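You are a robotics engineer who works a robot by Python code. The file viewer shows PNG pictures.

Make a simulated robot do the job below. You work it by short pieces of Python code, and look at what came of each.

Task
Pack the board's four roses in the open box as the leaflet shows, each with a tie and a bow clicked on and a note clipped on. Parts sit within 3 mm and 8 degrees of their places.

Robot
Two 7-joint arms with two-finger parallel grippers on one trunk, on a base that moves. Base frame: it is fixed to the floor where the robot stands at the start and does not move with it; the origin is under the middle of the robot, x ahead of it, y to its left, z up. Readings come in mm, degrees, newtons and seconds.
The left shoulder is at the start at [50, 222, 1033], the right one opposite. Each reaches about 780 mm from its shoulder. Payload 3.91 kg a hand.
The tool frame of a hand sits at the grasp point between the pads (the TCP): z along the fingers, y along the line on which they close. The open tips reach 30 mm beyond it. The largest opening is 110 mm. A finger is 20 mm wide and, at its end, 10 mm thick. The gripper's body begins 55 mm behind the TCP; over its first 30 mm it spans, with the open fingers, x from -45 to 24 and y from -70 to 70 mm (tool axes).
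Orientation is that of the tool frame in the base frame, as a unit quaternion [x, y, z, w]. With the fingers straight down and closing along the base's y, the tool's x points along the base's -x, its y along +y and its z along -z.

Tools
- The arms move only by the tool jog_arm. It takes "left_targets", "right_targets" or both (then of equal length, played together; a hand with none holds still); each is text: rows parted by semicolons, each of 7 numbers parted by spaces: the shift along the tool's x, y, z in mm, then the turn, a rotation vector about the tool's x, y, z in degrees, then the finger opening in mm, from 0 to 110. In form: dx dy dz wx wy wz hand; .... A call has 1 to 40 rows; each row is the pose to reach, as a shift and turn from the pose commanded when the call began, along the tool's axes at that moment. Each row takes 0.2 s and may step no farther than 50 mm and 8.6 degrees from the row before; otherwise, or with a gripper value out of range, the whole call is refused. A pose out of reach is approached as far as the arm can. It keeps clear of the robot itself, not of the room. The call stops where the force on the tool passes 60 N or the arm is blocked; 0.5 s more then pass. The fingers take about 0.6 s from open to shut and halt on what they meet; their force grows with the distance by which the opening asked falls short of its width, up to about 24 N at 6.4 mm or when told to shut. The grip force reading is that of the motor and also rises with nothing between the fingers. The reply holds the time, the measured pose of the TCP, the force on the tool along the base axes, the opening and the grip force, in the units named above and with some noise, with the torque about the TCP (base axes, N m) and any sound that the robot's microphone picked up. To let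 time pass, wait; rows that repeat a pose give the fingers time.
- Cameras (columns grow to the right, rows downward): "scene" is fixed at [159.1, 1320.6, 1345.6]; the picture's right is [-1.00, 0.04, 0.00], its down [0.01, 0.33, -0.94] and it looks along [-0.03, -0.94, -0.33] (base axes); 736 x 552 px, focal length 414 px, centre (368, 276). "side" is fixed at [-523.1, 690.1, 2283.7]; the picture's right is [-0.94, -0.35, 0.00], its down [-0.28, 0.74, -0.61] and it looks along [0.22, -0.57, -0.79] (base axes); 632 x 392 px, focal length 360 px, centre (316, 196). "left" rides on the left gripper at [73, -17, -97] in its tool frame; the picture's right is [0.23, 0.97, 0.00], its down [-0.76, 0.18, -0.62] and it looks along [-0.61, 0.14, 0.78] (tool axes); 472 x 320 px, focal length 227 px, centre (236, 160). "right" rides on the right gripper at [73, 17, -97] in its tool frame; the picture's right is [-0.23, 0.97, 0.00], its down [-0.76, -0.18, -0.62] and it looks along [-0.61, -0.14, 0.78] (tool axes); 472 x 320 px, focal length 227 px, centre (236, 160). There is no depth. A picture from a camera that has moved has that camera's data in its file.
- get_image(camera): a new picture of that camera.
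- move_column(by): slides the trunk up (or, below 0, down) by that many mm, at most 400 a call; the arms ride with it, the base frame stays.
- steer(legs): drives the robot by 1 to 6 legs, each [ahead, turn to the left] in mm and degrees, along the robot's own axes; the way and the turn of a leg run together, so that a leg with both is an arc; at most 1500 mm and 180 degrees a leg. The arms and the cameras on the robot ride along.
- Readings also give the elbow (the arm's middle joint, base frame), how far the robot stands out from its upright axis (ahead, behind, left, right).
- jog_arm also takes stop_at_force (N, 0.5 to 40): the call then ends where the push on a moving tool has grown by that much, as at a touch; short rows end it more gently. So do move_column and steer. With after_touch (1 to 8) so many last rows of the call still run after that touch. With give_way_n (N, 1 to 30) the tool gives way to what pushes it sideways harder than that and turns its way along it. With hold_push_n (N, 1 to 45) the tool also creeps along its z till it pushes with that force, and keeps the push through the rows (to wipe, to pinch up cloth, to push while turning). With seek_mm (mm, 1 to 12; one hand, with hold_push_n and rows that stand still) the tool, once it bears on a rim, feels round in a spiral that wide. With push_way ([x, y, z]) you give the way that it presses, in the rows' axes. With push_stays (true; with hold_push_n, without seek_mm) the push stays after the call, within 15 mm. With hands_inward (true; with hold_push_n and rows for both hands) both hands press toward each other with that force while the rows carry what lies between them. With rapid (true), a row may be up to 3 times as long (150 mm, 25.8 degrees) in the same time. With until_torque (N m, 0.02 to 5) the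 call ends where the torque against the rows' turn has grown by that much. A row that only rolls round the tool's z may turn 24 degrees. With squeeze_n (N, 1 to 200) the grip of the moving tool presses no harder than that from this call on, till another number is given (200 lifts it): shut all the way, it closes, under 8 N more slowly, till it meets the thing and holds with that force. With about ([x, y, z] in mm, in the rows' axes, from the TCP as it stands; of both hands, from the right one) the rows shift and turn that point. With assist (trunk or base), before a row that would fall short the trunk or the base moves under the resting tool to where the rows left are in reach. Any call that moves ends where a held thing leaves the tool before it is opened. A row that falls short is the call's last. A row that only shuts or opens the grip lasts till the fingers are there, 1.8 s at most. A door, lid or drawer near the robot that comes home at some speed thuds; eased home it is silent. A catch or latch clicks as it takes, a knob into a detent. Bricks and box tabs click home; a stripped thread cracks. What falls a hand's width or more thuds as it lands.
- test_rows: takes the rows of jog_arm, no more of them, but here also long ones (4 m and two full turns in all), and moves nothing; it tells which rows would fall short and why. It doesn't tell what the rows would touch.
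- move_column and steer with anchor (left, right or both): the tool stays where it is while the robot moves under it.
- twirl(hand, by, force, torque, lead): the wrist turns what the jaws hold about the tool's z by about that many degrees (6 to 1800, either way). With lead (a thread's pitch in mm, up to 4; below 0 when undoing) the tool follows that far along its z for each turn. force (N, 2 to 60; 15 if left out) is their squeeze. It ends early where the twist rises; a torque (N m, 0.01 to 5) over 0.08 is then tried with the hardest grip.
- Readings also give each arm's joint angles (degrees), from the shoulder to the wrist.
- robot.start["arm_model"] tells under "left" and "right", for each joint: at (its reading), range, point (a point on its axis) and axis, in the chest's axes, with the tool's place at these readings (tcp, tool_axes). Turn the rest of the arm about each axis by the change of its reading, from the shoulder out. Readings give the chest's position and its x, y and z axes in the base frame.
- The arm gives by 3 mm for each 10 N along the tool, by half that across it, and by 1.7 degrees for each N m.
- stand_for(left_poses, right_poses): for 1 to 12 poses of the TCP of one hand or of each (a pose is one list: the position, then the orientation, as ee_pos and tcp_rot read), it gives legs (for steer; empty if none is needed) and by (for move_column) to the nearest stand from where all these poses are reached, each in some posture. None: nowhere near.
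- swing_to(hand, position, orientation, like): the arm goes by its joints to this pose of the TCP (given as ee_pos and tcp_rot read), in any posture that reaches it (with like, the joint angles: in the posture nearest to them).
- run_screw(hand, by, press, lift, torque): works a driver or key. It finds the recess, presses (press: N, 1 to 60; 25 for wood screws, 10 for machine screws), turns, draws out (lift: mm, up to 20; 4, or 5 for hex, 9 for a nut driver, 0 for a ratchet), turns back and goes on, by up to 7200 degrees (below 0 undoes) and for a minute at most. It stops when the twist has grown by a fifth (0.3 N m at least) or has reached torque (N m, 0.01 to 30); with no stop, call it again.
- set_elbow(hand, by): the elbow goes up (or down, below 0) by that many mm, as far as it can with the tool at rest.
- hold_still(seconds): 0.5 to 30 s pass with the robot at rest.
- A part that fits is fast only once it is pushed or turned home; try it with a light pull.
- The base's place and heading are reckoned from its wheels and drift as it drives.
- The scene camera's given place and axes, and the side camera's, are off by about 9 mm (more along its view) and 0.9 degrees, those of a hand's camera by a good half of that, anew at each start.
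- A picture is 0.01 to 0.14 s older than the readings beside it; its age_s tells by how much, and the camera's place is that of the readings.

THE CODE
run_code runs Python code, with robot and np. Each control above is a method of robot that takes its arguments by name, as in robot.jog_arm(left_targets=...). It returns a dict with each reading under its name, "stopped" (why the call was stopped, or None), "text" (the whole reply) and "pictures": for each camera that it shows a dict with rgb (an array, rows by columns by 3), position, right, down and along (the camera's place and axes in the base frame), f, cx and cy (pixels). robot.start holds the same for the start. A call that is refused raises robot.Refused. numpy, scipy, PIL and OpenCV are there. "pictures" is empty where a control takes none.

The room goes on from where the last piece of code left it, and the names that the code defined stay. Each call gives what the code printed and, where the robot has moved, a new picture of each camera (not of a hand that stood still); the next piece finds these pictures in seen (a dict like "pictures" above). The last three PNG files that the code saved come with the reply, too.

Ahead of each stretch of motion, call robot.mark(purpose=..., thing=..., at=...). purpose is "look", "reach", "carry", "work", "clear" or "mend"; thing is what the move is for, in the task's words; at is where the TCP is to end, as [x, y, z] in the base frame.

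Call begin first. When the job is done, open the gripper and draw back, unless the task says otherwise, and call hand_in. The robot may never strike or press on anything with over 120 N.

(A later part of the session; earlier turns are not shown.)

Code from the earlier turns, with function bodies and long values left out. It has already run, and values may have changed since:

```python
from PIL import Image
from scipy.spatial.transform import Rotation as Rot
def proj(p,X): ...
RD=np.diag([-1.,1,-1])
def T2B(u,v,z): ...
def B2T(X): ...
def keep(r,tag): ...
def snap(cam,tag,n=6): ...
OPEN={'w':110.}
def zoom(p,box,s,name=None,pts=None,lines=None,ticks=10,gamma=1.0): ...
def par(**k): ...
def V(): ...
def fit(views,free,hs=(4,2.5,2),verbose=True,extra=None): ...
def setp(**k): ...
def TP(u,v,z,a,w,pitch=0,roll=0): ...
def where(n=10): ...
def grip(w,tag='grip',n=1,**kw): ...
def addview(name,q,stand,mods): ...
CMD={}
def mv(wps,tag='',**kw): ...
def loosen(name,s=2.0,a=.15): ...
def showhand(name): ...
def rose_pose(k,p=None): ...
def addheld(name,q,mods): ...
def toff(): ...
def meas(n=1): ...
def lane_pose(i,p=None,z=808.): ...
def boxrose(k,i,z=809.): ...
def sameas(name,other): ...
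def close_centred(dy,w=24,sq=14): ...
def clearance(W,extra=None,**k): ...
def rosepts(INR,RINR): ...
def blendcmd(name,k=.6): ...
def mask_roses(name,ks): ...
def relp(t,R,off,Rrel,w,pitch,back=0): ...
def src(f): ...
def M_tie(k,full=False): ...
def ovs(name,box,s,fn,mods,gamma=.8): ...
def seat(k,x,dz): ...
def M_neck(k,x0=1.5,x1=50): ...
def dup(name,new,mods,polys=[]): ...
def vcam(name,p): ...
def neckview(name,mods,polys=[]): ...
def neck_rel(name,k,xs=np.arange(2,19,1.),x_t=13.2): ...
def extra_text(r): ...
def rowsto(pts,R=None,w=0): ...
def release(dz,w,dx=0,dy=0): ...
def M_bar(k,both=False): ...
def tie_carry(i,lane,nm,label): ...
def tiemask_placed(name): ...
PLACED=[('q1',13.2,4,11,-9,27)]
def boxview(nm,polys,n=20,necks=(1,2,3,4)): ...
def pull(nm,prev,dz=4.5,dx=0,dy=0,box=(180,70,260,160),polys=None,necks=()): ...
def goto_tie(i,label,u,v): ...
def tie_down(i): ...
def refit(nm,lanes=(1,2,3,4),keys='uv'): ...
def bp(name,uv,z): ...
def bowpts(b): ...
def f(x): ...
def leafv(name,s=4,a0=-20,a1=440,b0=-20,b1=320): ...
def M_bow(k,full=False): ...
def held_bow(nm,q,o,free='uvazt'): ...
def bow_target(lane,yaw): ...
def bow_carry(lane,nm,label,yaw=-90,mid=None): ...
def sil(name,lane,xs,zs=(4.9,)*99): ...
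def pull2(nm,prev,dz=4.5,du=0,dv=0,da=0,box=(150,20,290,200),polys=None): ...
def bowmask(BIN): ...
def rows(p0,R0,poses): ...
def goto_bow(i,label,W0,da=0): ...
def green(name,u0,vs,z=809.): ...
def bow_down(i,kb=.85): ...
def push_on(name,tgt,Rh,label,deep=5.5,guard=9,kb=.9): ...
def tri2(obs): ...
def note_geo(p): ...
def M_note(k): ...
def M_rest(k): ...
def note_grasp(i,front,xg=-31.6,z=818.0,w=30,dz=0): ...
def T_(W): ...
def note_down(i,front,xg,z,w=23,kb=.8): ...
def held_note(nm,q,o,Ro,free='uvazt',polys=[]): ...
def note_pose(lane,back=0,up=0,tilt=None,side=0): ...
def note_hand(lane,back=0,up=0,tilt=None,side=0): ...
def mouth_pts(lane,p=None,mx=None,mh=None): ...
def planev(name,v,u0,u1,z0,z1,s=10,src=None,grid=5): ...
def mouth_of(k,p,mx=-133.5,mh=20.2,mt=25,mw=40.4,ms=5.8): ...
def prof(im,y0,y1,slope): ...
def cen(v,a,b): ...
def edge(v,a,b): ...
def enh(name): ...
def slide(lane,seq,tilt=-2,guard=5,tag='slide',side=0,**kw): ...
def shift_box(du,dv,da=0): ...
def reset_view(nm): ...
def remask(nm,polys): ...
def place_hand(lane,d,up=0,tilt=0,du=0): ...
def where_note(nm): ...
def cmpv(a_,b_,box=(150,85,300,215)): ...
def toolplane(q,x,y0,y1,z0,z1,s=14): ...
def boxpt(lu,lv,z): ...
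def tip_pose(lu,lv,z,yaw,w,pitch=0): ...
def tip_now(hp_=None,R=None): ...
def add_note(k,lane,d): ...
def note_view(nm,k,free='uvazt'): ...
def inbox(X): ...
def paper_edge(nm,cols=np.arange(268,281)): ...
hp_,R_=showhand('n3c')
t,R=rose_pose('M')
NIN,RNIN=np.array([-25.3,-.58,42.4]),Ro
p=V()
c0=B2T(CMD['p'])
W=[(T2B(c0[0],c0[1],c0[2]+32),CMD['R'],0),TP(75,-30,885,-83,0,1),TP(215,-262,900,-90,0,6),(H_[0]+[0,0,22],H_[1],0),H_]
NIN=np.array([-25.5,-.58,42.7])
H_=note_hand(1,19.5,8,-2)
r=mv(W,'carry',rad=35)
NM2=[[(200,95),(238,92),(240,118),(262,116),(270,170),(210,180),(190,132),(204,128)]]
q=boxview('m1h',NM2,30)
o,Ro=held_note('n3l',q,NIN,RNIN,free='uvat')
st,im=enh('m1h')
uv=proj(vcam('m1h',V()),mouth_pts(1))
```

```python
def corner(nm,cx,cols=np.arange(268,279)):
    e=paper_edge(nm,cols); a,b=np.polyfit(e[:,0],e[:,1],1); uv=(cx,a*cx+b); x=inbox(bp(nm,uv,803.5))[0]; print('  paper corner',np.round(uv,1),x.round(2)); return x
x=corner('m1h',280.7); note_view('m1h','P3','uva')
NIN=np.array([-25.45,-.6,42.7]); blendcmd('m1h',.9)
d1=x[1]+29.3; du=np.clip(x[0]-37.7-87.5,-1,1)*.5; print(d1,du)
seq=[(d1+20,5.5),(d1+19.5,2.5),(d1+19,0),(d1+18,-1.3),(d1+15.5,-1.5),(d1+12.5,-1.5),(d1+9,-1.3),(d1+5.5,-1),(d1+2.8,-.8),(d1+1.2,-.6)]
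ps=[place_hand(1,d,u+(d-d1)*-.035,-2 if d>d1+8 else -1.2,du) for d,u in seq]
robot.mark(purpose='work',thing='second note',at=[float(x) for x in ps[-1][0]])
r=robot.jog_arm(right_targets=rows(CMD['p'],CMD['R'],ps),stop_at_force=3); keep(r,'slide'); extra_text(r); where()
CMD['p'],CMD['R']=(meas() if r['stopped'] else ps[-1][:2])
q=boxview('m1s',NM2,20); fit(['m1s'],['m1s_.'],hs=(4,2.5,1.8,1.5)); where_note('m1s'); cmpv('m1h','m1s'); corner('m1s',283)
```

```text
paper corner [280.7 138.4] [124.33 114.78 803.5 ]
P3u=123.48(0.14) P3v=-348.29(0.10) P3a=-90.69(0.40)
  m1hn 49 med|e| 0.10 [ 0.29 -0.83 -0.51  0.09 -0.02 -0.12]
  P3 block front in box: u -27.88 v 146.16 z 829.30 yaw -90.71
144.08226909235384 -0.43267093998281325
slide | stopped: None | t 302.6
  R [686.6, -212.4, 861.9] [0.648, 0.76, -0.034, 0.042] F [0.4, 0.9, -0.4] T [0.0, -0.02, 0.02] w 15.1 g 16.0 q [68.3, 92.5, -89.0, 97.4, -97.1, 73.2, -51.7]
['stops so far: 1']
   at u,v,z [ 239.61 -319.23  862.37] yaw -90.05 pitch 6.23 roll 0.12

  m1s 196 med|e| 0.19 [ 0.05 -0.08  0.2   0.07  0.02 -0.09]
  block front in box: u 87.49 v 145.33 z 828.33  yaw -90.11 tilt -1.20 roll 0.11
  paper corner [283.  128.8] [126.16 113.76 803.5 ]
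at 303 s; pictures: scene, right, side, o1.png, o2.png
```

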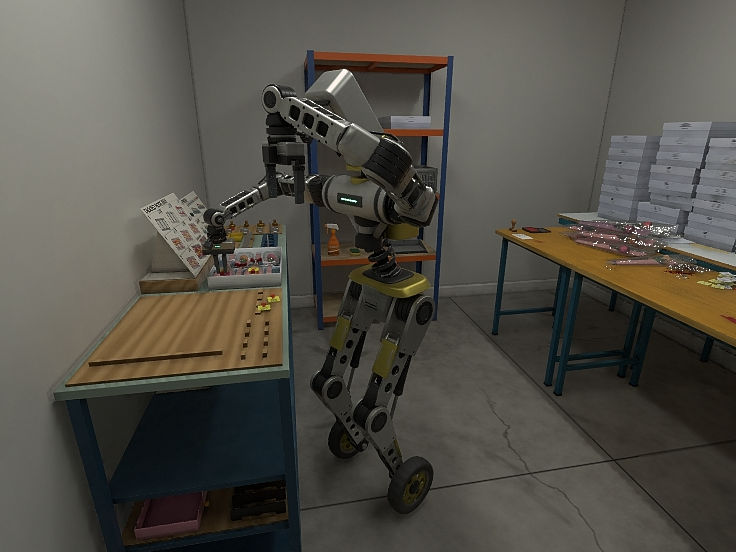

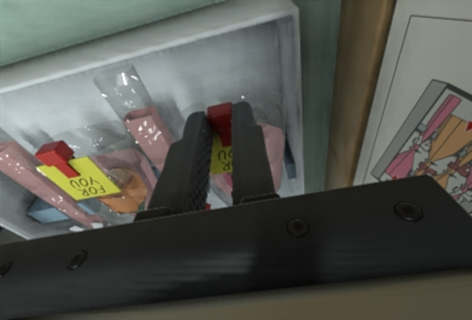

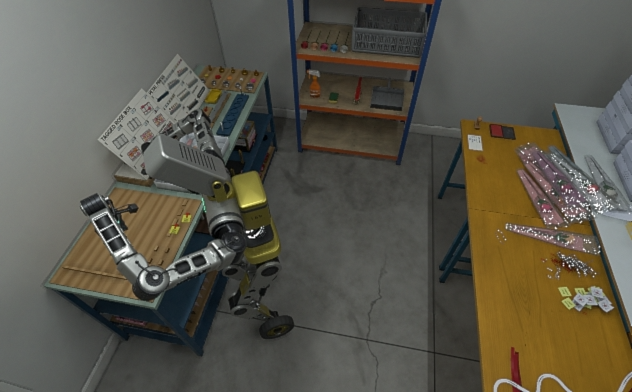

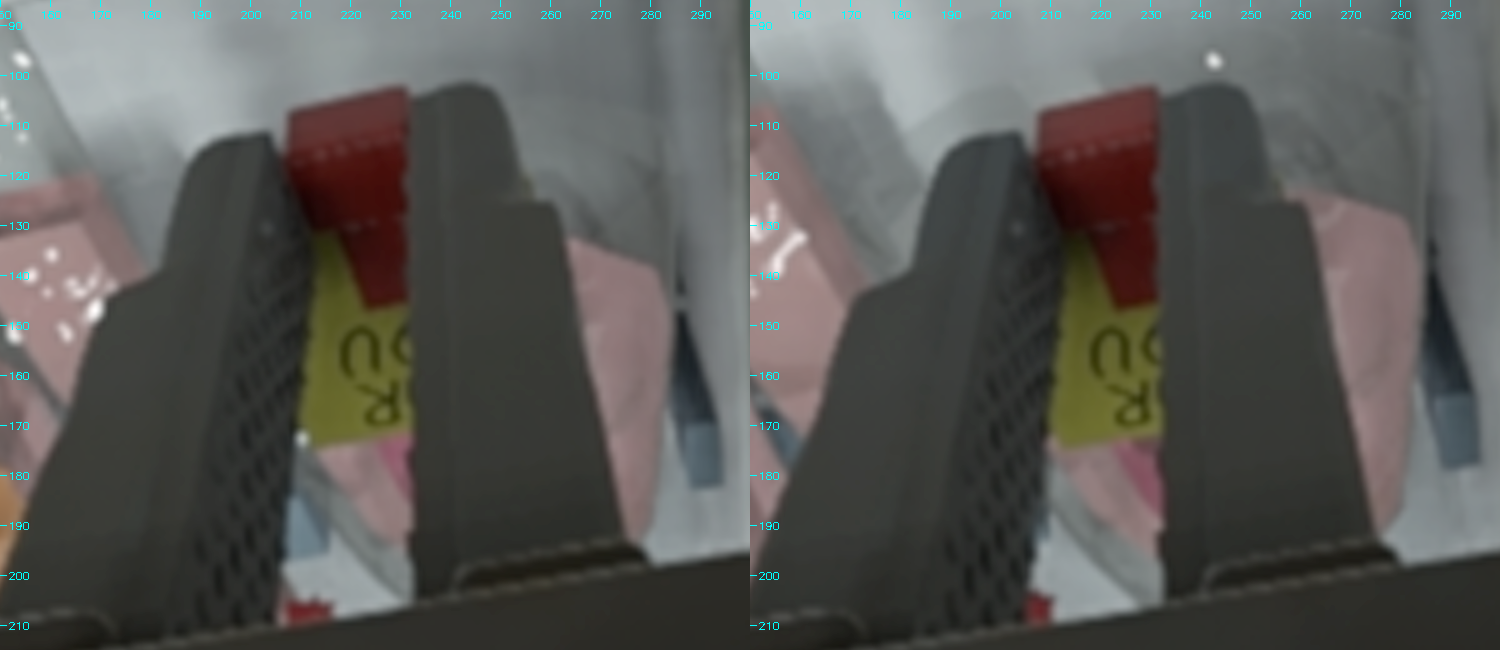

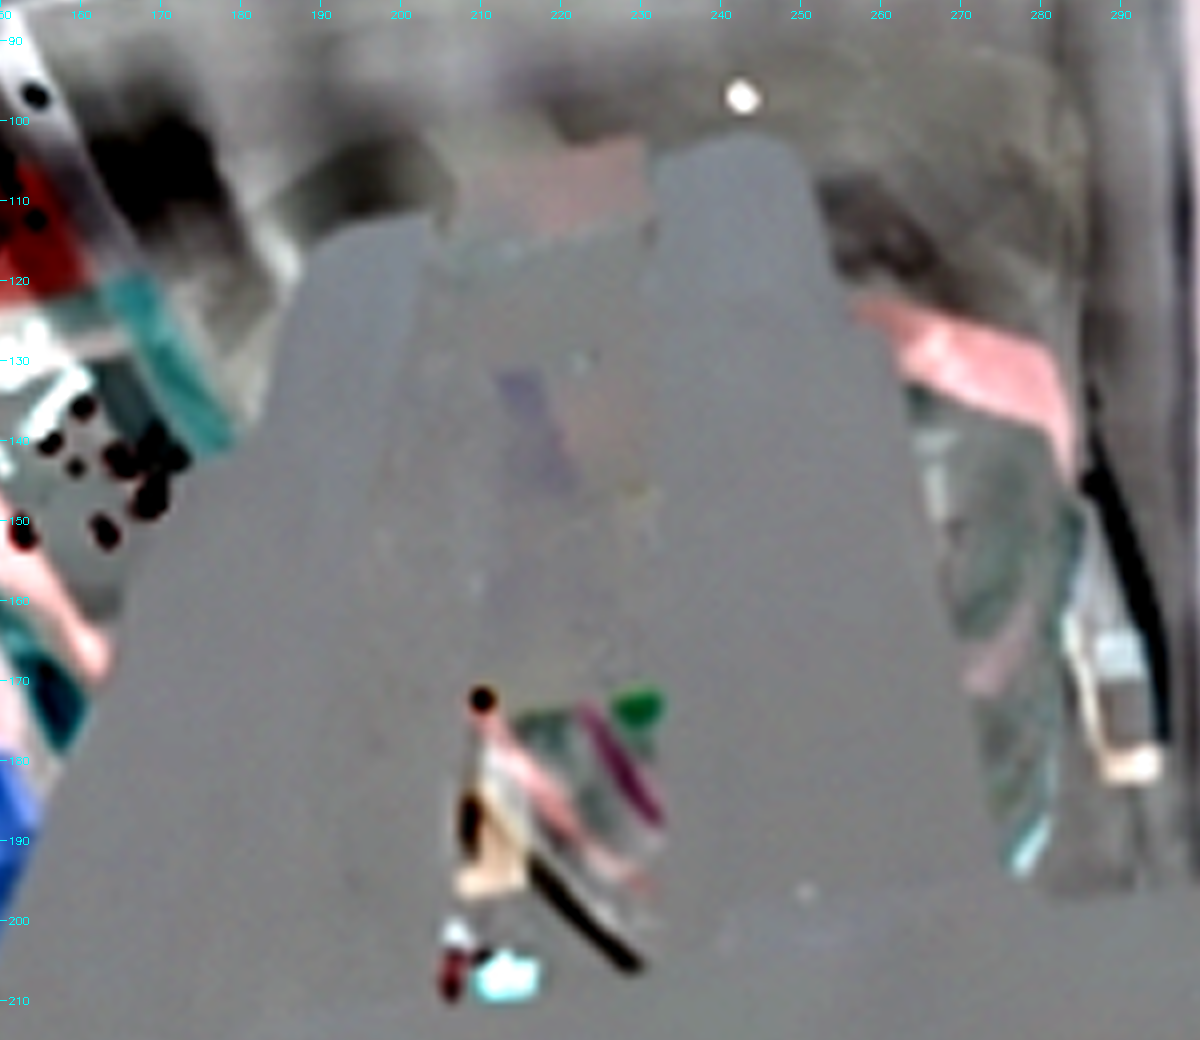

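```python
x=corner('m1s',281); blendcmd('m1s',.8); d1=x[1]+29.3; print(d1)
seq=[(d1+.3,-.3,0),(d1,1.6,2.3),(d1+.2,3.6,4.7),(146,3.6,4.7),(147.1,3.5,4.7),(147,1.7,3.2),(146.2,.1,1.6)]
ps=[place_hand(1,d,u,t,-.2) for d,u,t in seq]
robot.mark(purpose='work',thing='second note',at=[float(x) for x in ps[-1][0]])
r=robot.jog_arm(right_targets=rows(CMD['p'],CMD['R'],ps),stop_at_force=4); keep(r,'draw'); extra_text(r); where()
CMD['p'],CMD['R']=(meas() if r['stopped'] else ps[-1][:2])
q=boxview('m1b',NM2,20); fit(['m1b'],['m1b_.'],hs=(4,2.5,1.8,1.5)); where_note('m1b'); cmpv('m1s','m1b'); corner('m1b',281.3)
add_note('P1',1,145.8); note_view('m1b','P1','uva')
```

```text
paper corner [281.  128.2] [124.7  114.79 803.5 ]
144.08888818680737
draw | stopped: None | t 304.5
  R [686.0, -213.4, 864.7] [0.648, 0.761, -0.018, 0.021] F [-0.2, 0.7, 0.5] T [-0.01, 0.0, 0.0] w 15.1 g 16.4 q [67.9, 93.5, -88.6, 96.6, -93.8, 71.2, -54.5]
['stops so far: 1']
   at u,v,z [ 239.22 -319.85  864.11] yaw -90.06 pitch 3.16 roll -0.09

  m1b 201 med|e| 0.18 [ 0.16 -0.36 -0.62  0.04 -0.01 -0.09]
  block front in box: u 87.05 v 146.25 z 828.77  yaw -90.13 tilt 1.85 roll -0.08
  paper corner [281.3 128.7] [124.22 117.5  803.5 ]
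P1u=238.75(0.24) P1v=-348.26(0.13) P1a=-89.79(0.92)
  m1bn 13 med|e| 0.19 [ 0.16 -0.36 -0.62  0.04 -0.01 -0.09]
  P1 block front in box: u 87.08 v 146.16 z 829.30 yaw -89.80
at 305 s; pictures: scene, right, side, o1.png, o2.png
```

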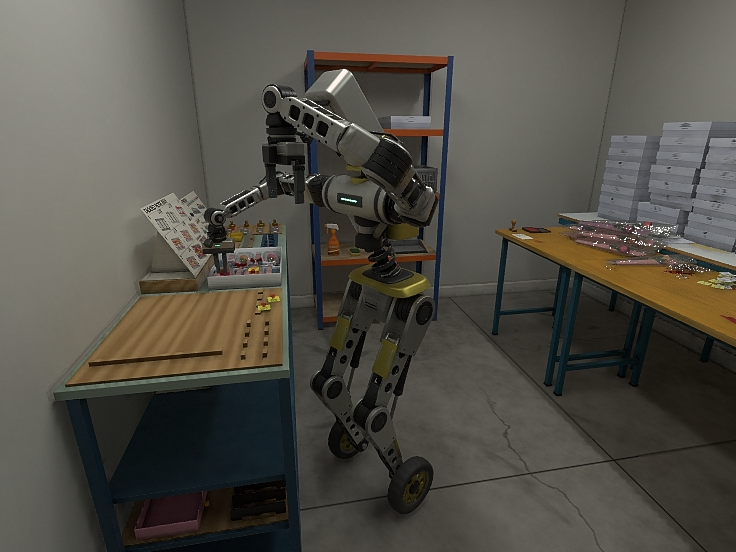

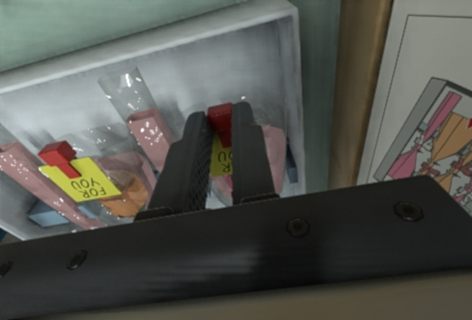

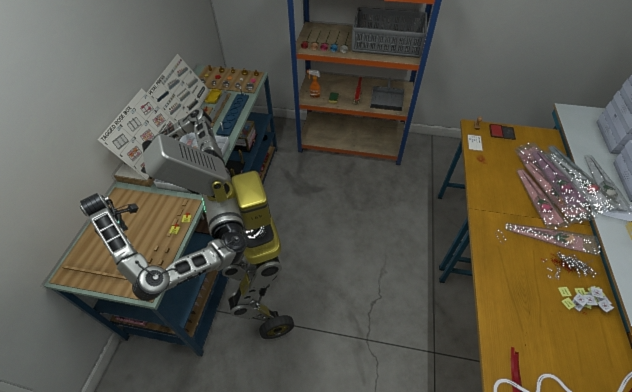

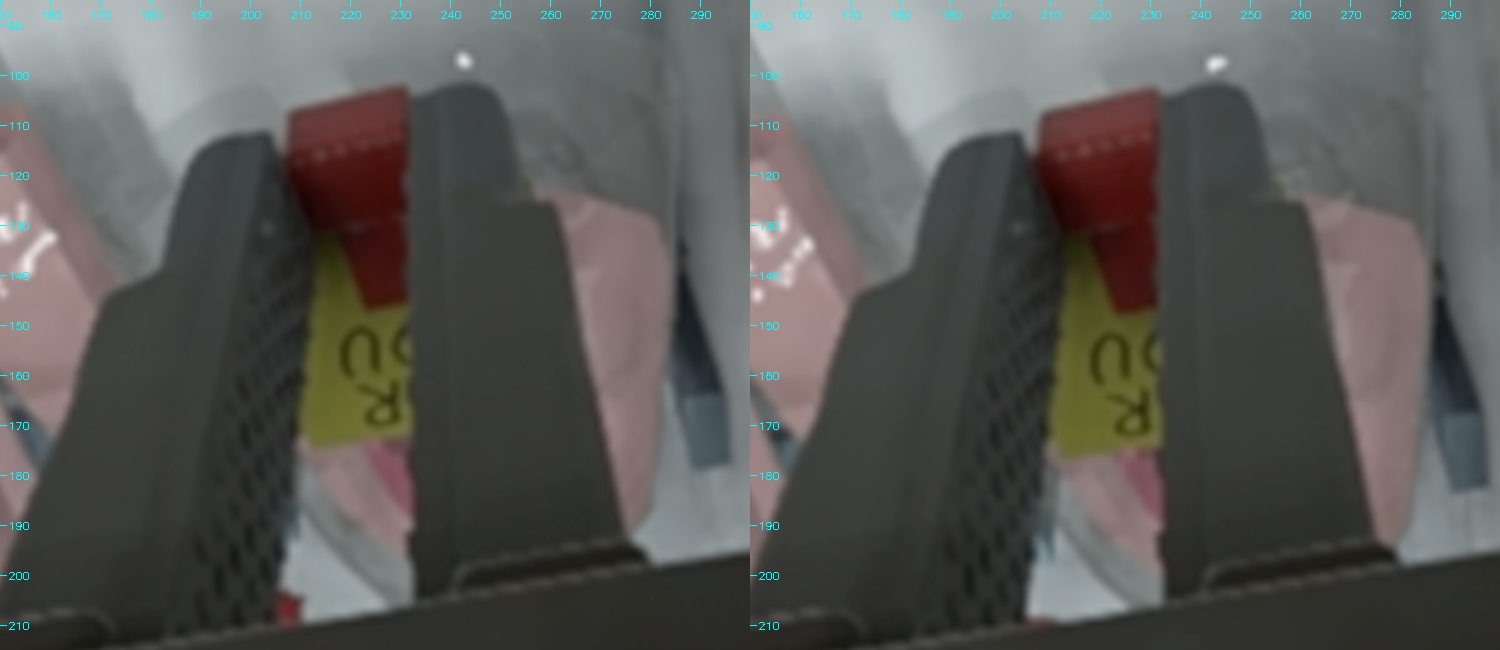

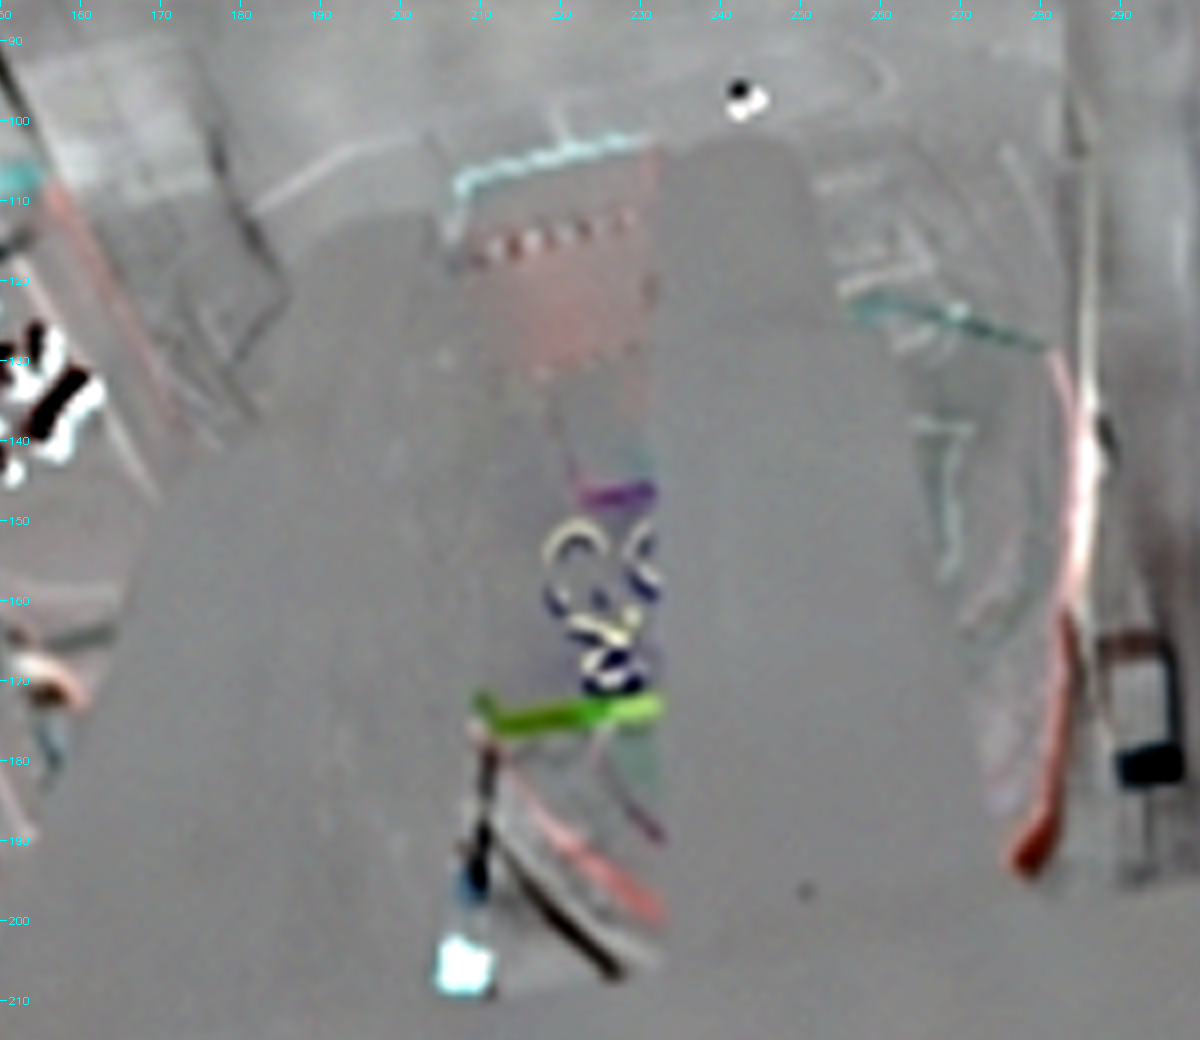

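```python
robot.mark(purpose='clear',thing='second note',at=[float(x) for x in CMD['p']+[0,0,30]])
r=grip(22,'open'); extra_text(r)
q=boxview('m1c',NM2,16); fit(['m1c'],['m1c_.'],hs=(4,2.5,1.8,1.5)); note_view('m1c','P1','uva'); corner('m1c',281.3,np.arange(273,280)); cmpv('m1b','m1c')
p=V(); setp(q1v=p['bv']+146.2-134.6,q1u=p['bu']+87.3); PLACED.append(('q1',-120,28,21,14,26))
c0=B2T(CMD['p']); G_,yaw,X=note_grasp(1,True,xg=-32.2,z=821.5,w=30,dz=26); print(B2T(G_[0]),yaw)
W=[(T2B(c0[0],c0[1]+1,c0[2]+28),CMD['R'],22),TP(170,-270,897,-87,28),TP(55,-150,878,-81.3,30),G_]
T_(W); print(clearance(W))
```

```text
open | stopped: None | t 305.3
  R [686.1, -213.4, 864.6] [0.648, 0.761, -0.018, 0.021] F [0.4, 0.4, 0.2] T [-0.01, -0.03, -0.01] w 22.1 g 0.0 q [67.9, 93.5, -88.6, 96.6, -93.8, 71.3, -54.5]
['right_mean force: [0.16, -0.03, 0.1]', 'stops so far: 1']

  m1c 196 med|e| 0.16 [ 0.38 -0.23 -0.54  0.04 -0.02 -0.07]
P1u=238.76(0.24) P1v=-347.99(0.10) P1a=-91.31(0.57)
  m1cn 23 med|e| 0.19 [ 0.38 -0.23 -0.54  0.04 -0.02 -0.07]
  P1 block front in box: u 87.61 v 146.43 z 829.30 yaw -91.33
  paper corner [281.3 129.3] [124.43 116.98 803.5 ]
[  45.14 -142.85  847.5 ] -81.32417114965315
4 every row is in reach
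54.02582092523808
at 305 s; pictures: scene, right, side, o1.png, o2.png
```

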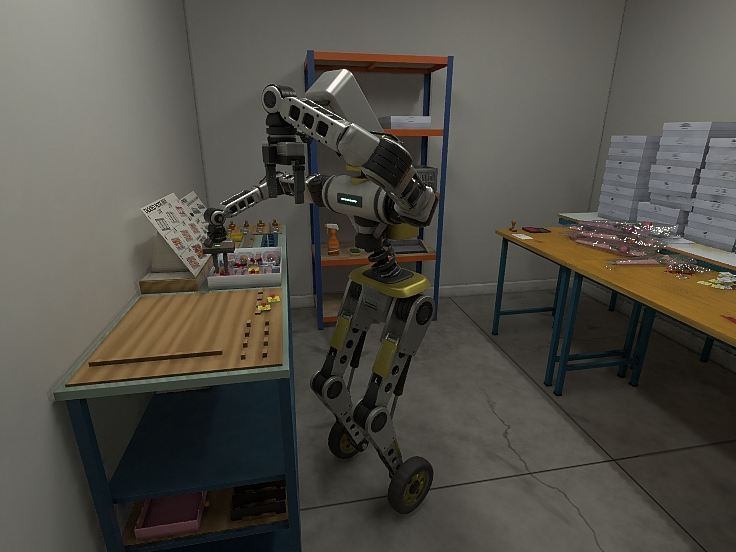

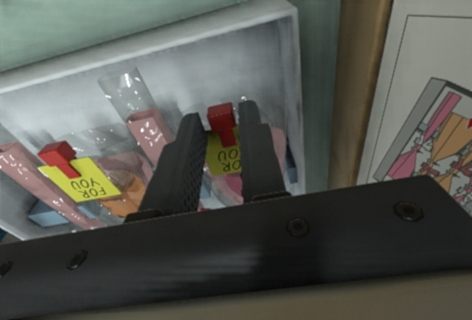

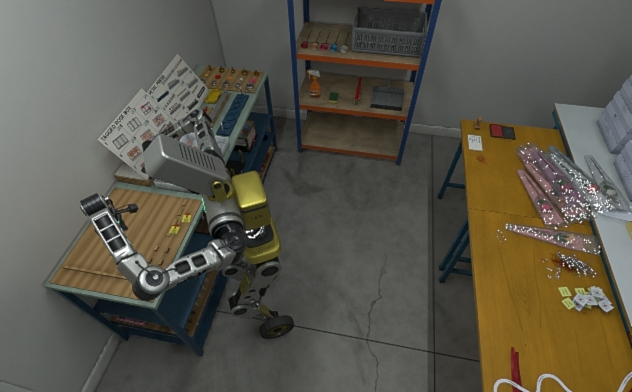

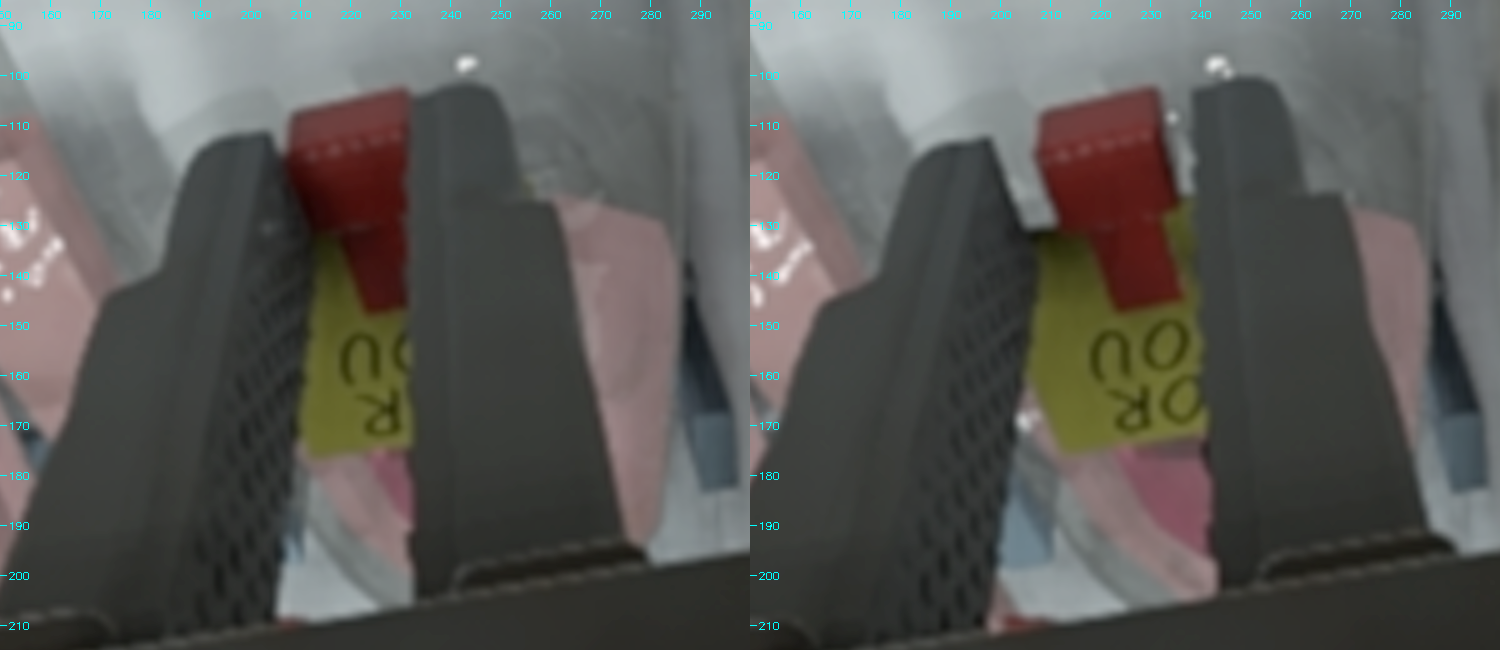

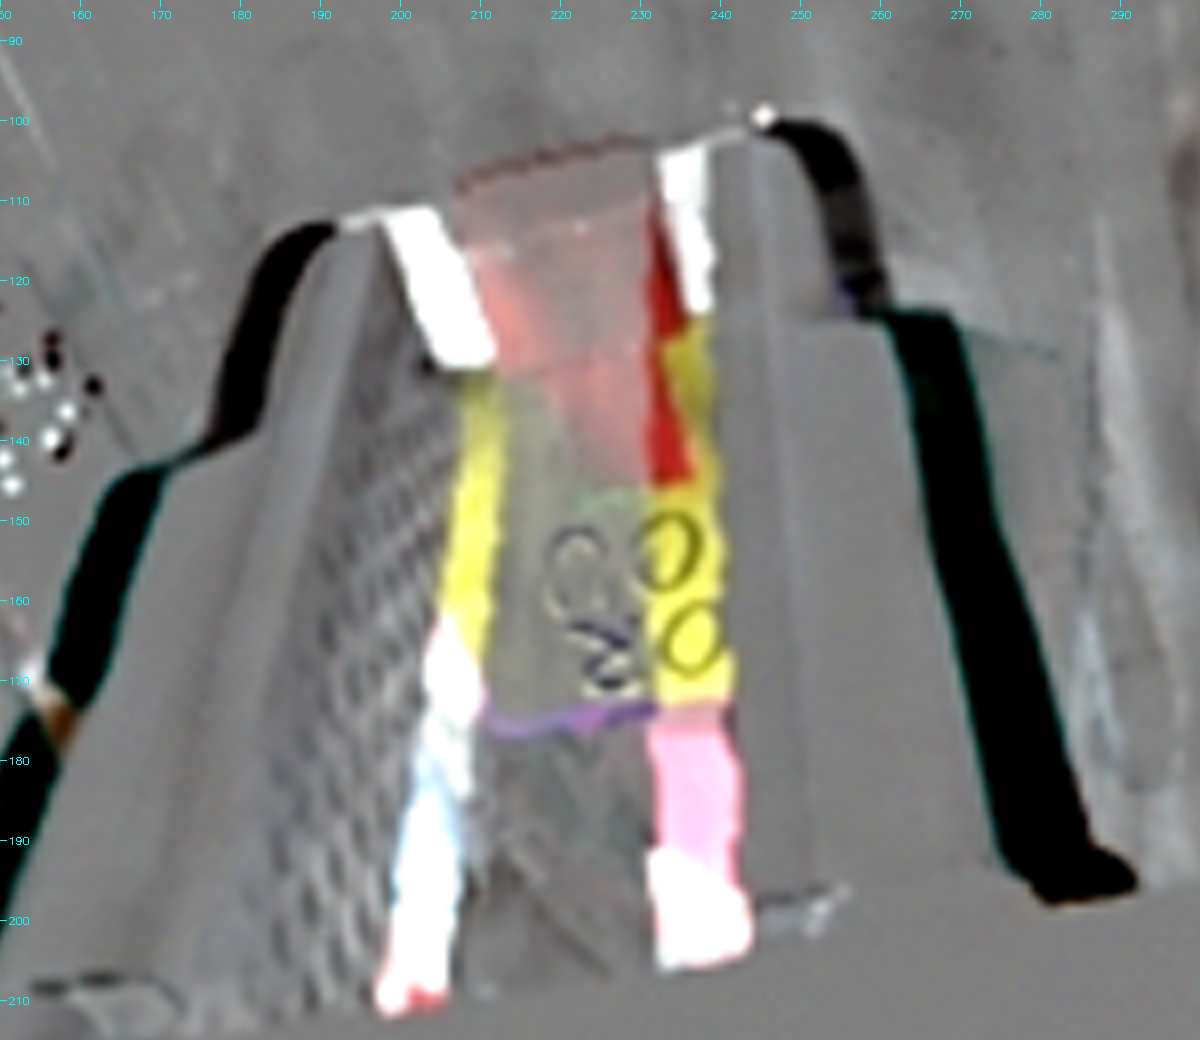

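```python
robot.mark(purpose='reach',thing='third note',at=[float(x) for x in G_[0]])
r=mv(W,'hover',rad=30)
q=snap('right','n1h',16); addview('n1h',q,'s3',['board','n1','n2','Kr','K2r','K3r','K4r']); loosen('n1h',2,.12)
fit(['n1h'],['n1h_.'],hs=(5,3,2,1.5)); showhand('n1h')
ovs('n1h',(0,0,472,250),2.9,'o1.png',['board','n2','n1','Kr','K2r','K3r','K4r','box'])
```

```text
hover | stopped: None | t 308.0
  R [465.0, -70.4, 846.4] [0.587, 0.809, -0.001, -0.002] F [-0.6, 0.4, 0.0] T [0.05, 0.0, -0.03] w 29.7 g 0.1 q [57.2, 83.1, -89.0, 141.0, -117.7, 73.8, -5.7]
   ["right joints allow a turn about the tool's z of: [170.0, -160.0]", 'stops so far: 1']
   at u,v,z [  44.79 -143.05  846.71] yaw -81.09 pitch -0.11 roll -0.15

  n1h 159 med|e| 0.24 [ 0.09 -0.07 -0.49 -0.03  0.01  0.04]
n1h hand [  44.86 -143.13  846.22] yaw -81.05 pitch -0.08 roll -0.17  cmd [  45.14 -142.85  847.5 ]
at 308 s; pictures: scene, right, side, o1.png
```

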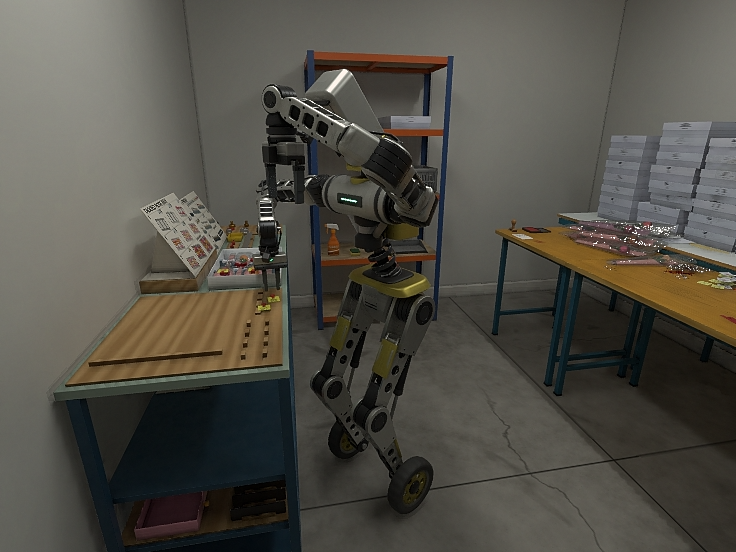

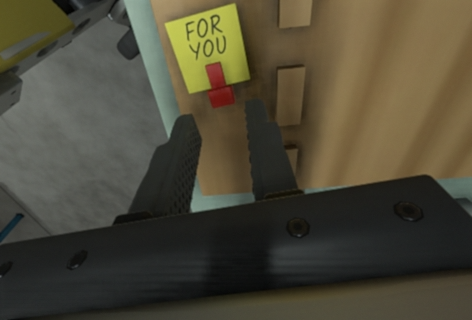

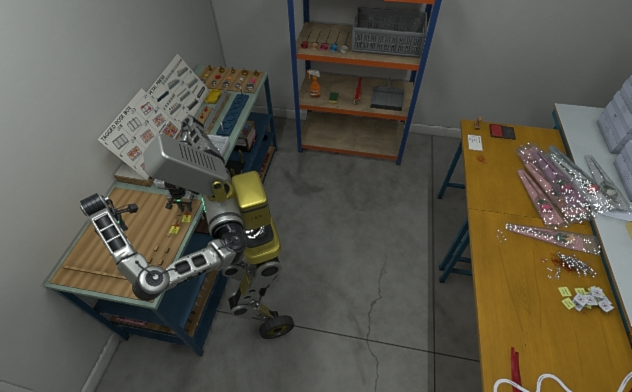

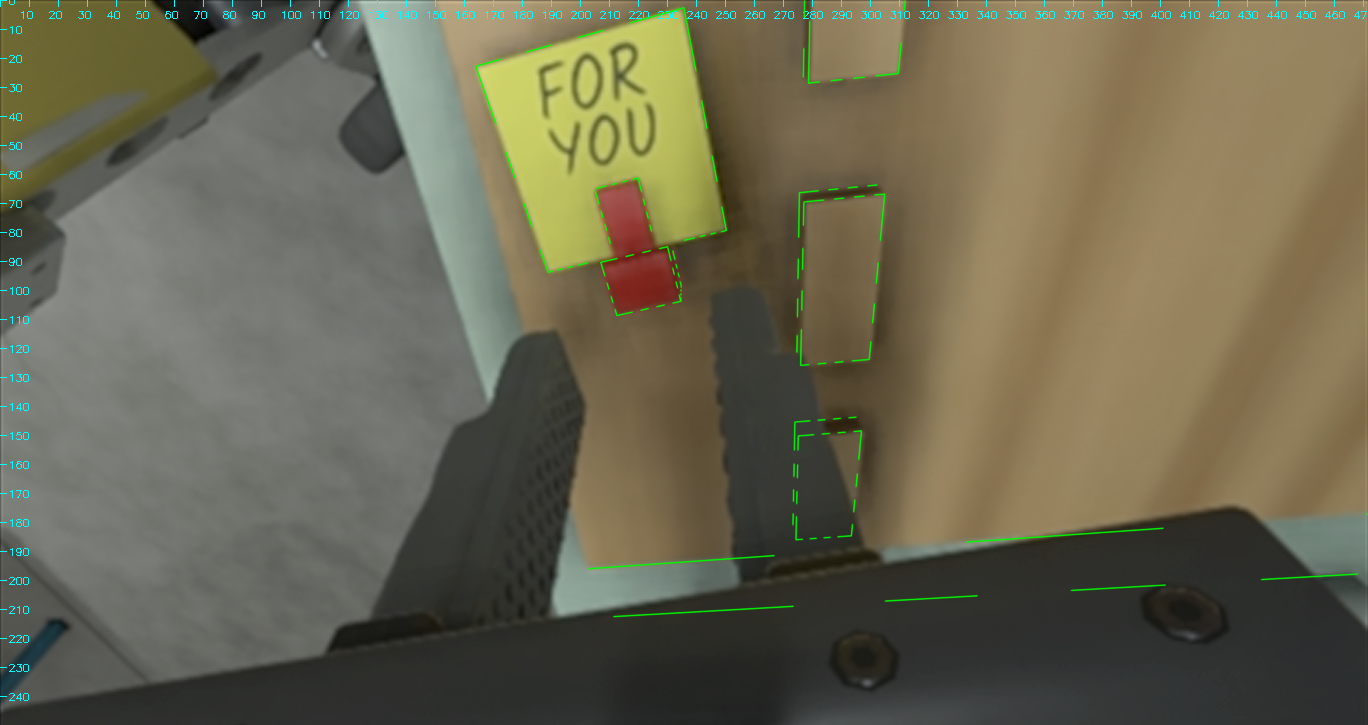

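```python
fit(['n1h'],['n1h_.','n1[uva]'],hs=(2,1.5,1.5))
o,Ro=note_down(1,True,-32.2,821.3,w=23,kb=.9)
ovs('n1g',(150,10,310,170),7,'o1.png',['n1'])
```

```text
n1u=40.11(0.13) n1v=-111.27(0.12) n1a=98.64(0.23)
  n1h 157 med|e| 0.24 [-0.16  0.07 -0.32 -0.01 -0.   -0.06]
down | stopped: None | t 310.1
  R [467.2, -69.4, 823.0] [0.587, 0.809, -0.001, -0.002] F [-0.4, -0.2, -0.7] T [0.0, -0.02, 0.0] w 23.7 g 0.0 q [59.0, 80.9, -95.9, 138.1, -121.8, 70.3, -4.5]
['stops so far: 1']
   at u,v,z [  45.9  -142.41  823.  ] yaw -81.16 pitch -0.07 roll -0.11

  n1g 180 med|e| 0.29 [-0.31 -0.18 -0.68  0.03  0.   -0.09]
n1g hand [  45.56 -142.53  822.32] yaw -81.25 pitch -0.10 roll -0.10  cmd [  44.89 -142.65  821.3 ]
note in hand [31.66 -0.57 38.09] [179.89   4.39   0.04]
at 310 s; pictures: scene, right, side, o1.png
```

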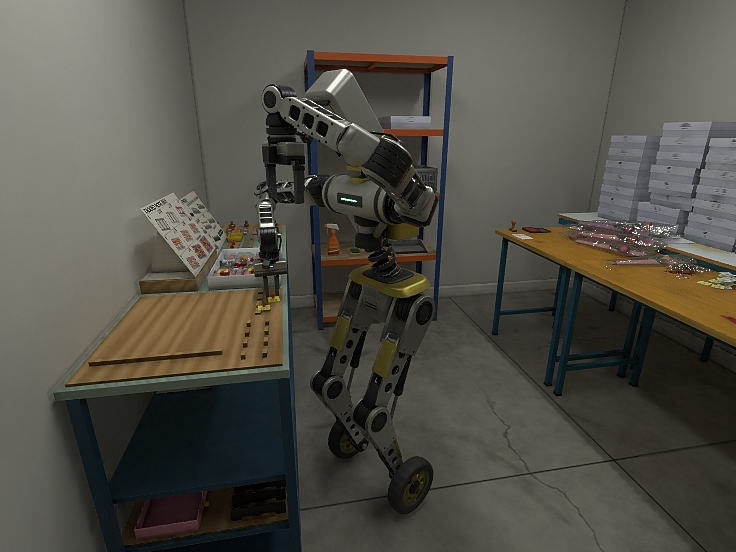

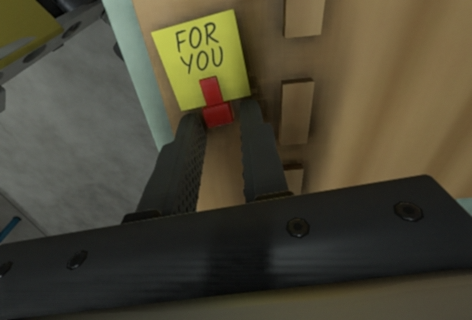

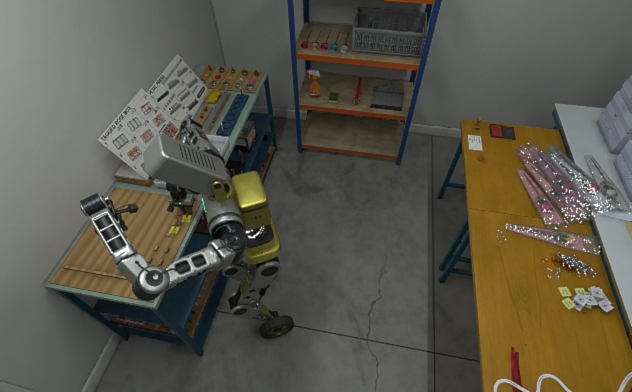

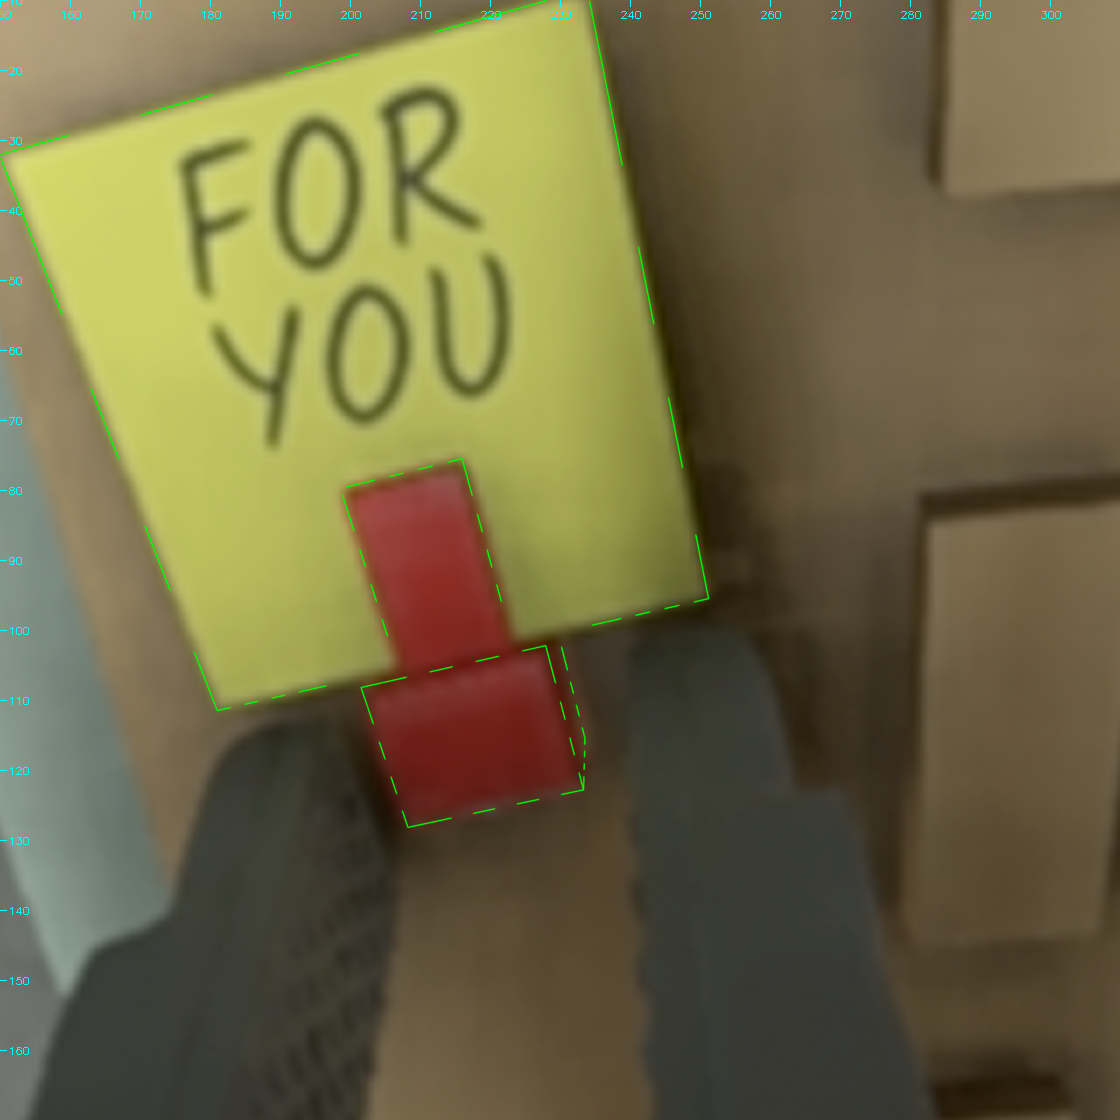

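```python
r=robot.jog_arm(right_targets='0 0 0 0 0 0 0; 0 0 0 0 0 0 0',squeeze_n=16); OPEN['w']=0; keep(r,'grip'); extra_text(r)
q=snap('right','n1c',16); addview('n1c',q,'s3',['board','Kr','K2r','K3r','K4r']); loosen('n1c',1.5,.08); fit(['n1c'],['n1c_.'],hs=(3,2,1.5,1.5)); showhand('n1c')
o,Ro=held_note('n1k',q,o,Ro); print(o,Rot.from_matrix(RD@Ro).as_euler('ZYX',degrees=True))
NIN,RNIN=o,Ro
ovs('n1k',(140,0,300,160),7,'o1.png',['M'])
p=V(); print({k:round(p[k],1) for k in('q2u','q2v','q2a','q4u','q4v','q4a','bu','bv')})
H_=note_hand(2,20,8,-2); c0=B2T(CMD['p']); print(B2T(H_[0]))
W=[(T2B(c0[0],c0[1],c0[2]+35),CMD['R'],0),TP(75,-225,893,-83,0,-1),TP(175,-610,898,-90,0,-5),(H_[0]+[0,0,22],H_[1],0),H_]
T_(W); print(clearance(W))
```

```text
grip | stopped: None | t 311.0
  R [467.2, -69.4, 822.8] [0.587, 0.809, -0.001, -0.002] F [-0.8, -0.1, 0.0] T [-0.02, 0.0, 0.0] w 15.2 g 16.0 q [59.0, 80.9, -96.0, 138.0, -121.8, 70.3, -4.5]
['right_mean force: [0.11, -0.16, 0.08]', 'stops so far: 1']

  n1c 111 med|e| 0.15 [-0.31 -0.24 -0.93  0.02 -0.   -0.06]
n1c hand [  45.56 -142.71  821.8 ] yaw -81.23 pitch -0.07 roll -0.12  cmd [  44.89 -142.65  821.3 ]
Mu=-31.77(0.13) Mv=-0.54(0.08) Ma=180.11(0.27) Mz=-38.37(0.25) Mt=3.67(0.89)
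  n1k 79 med|e| 0.07 [0. 0. 0. 0. 0. 0.]
[31.77 -0.54 38.37] [-179.89    3.67    0.  ]
{'q2u': 182.3, 'q2v': -484.1, 'q2a': 90.2, 'q4u': 63.7, 'q4v': -485.0, 'q4a': 90.0, 'bu': 151.6, 'bv': -474.6}
[ 183.25 -653.72  866.44]
6 right hand would fall short: row 6 (row 6: joint 3 at its end (1 is at the shoulder); short by 7.0 mm and 0.0 degrees; the last pose is in reach with the trunk moved by -50.0 mm; with assist the robot looks for a place from which the rows are in reach)
99.73261347943429
at 311 s; pictures: scene, right, side, o1.png
```

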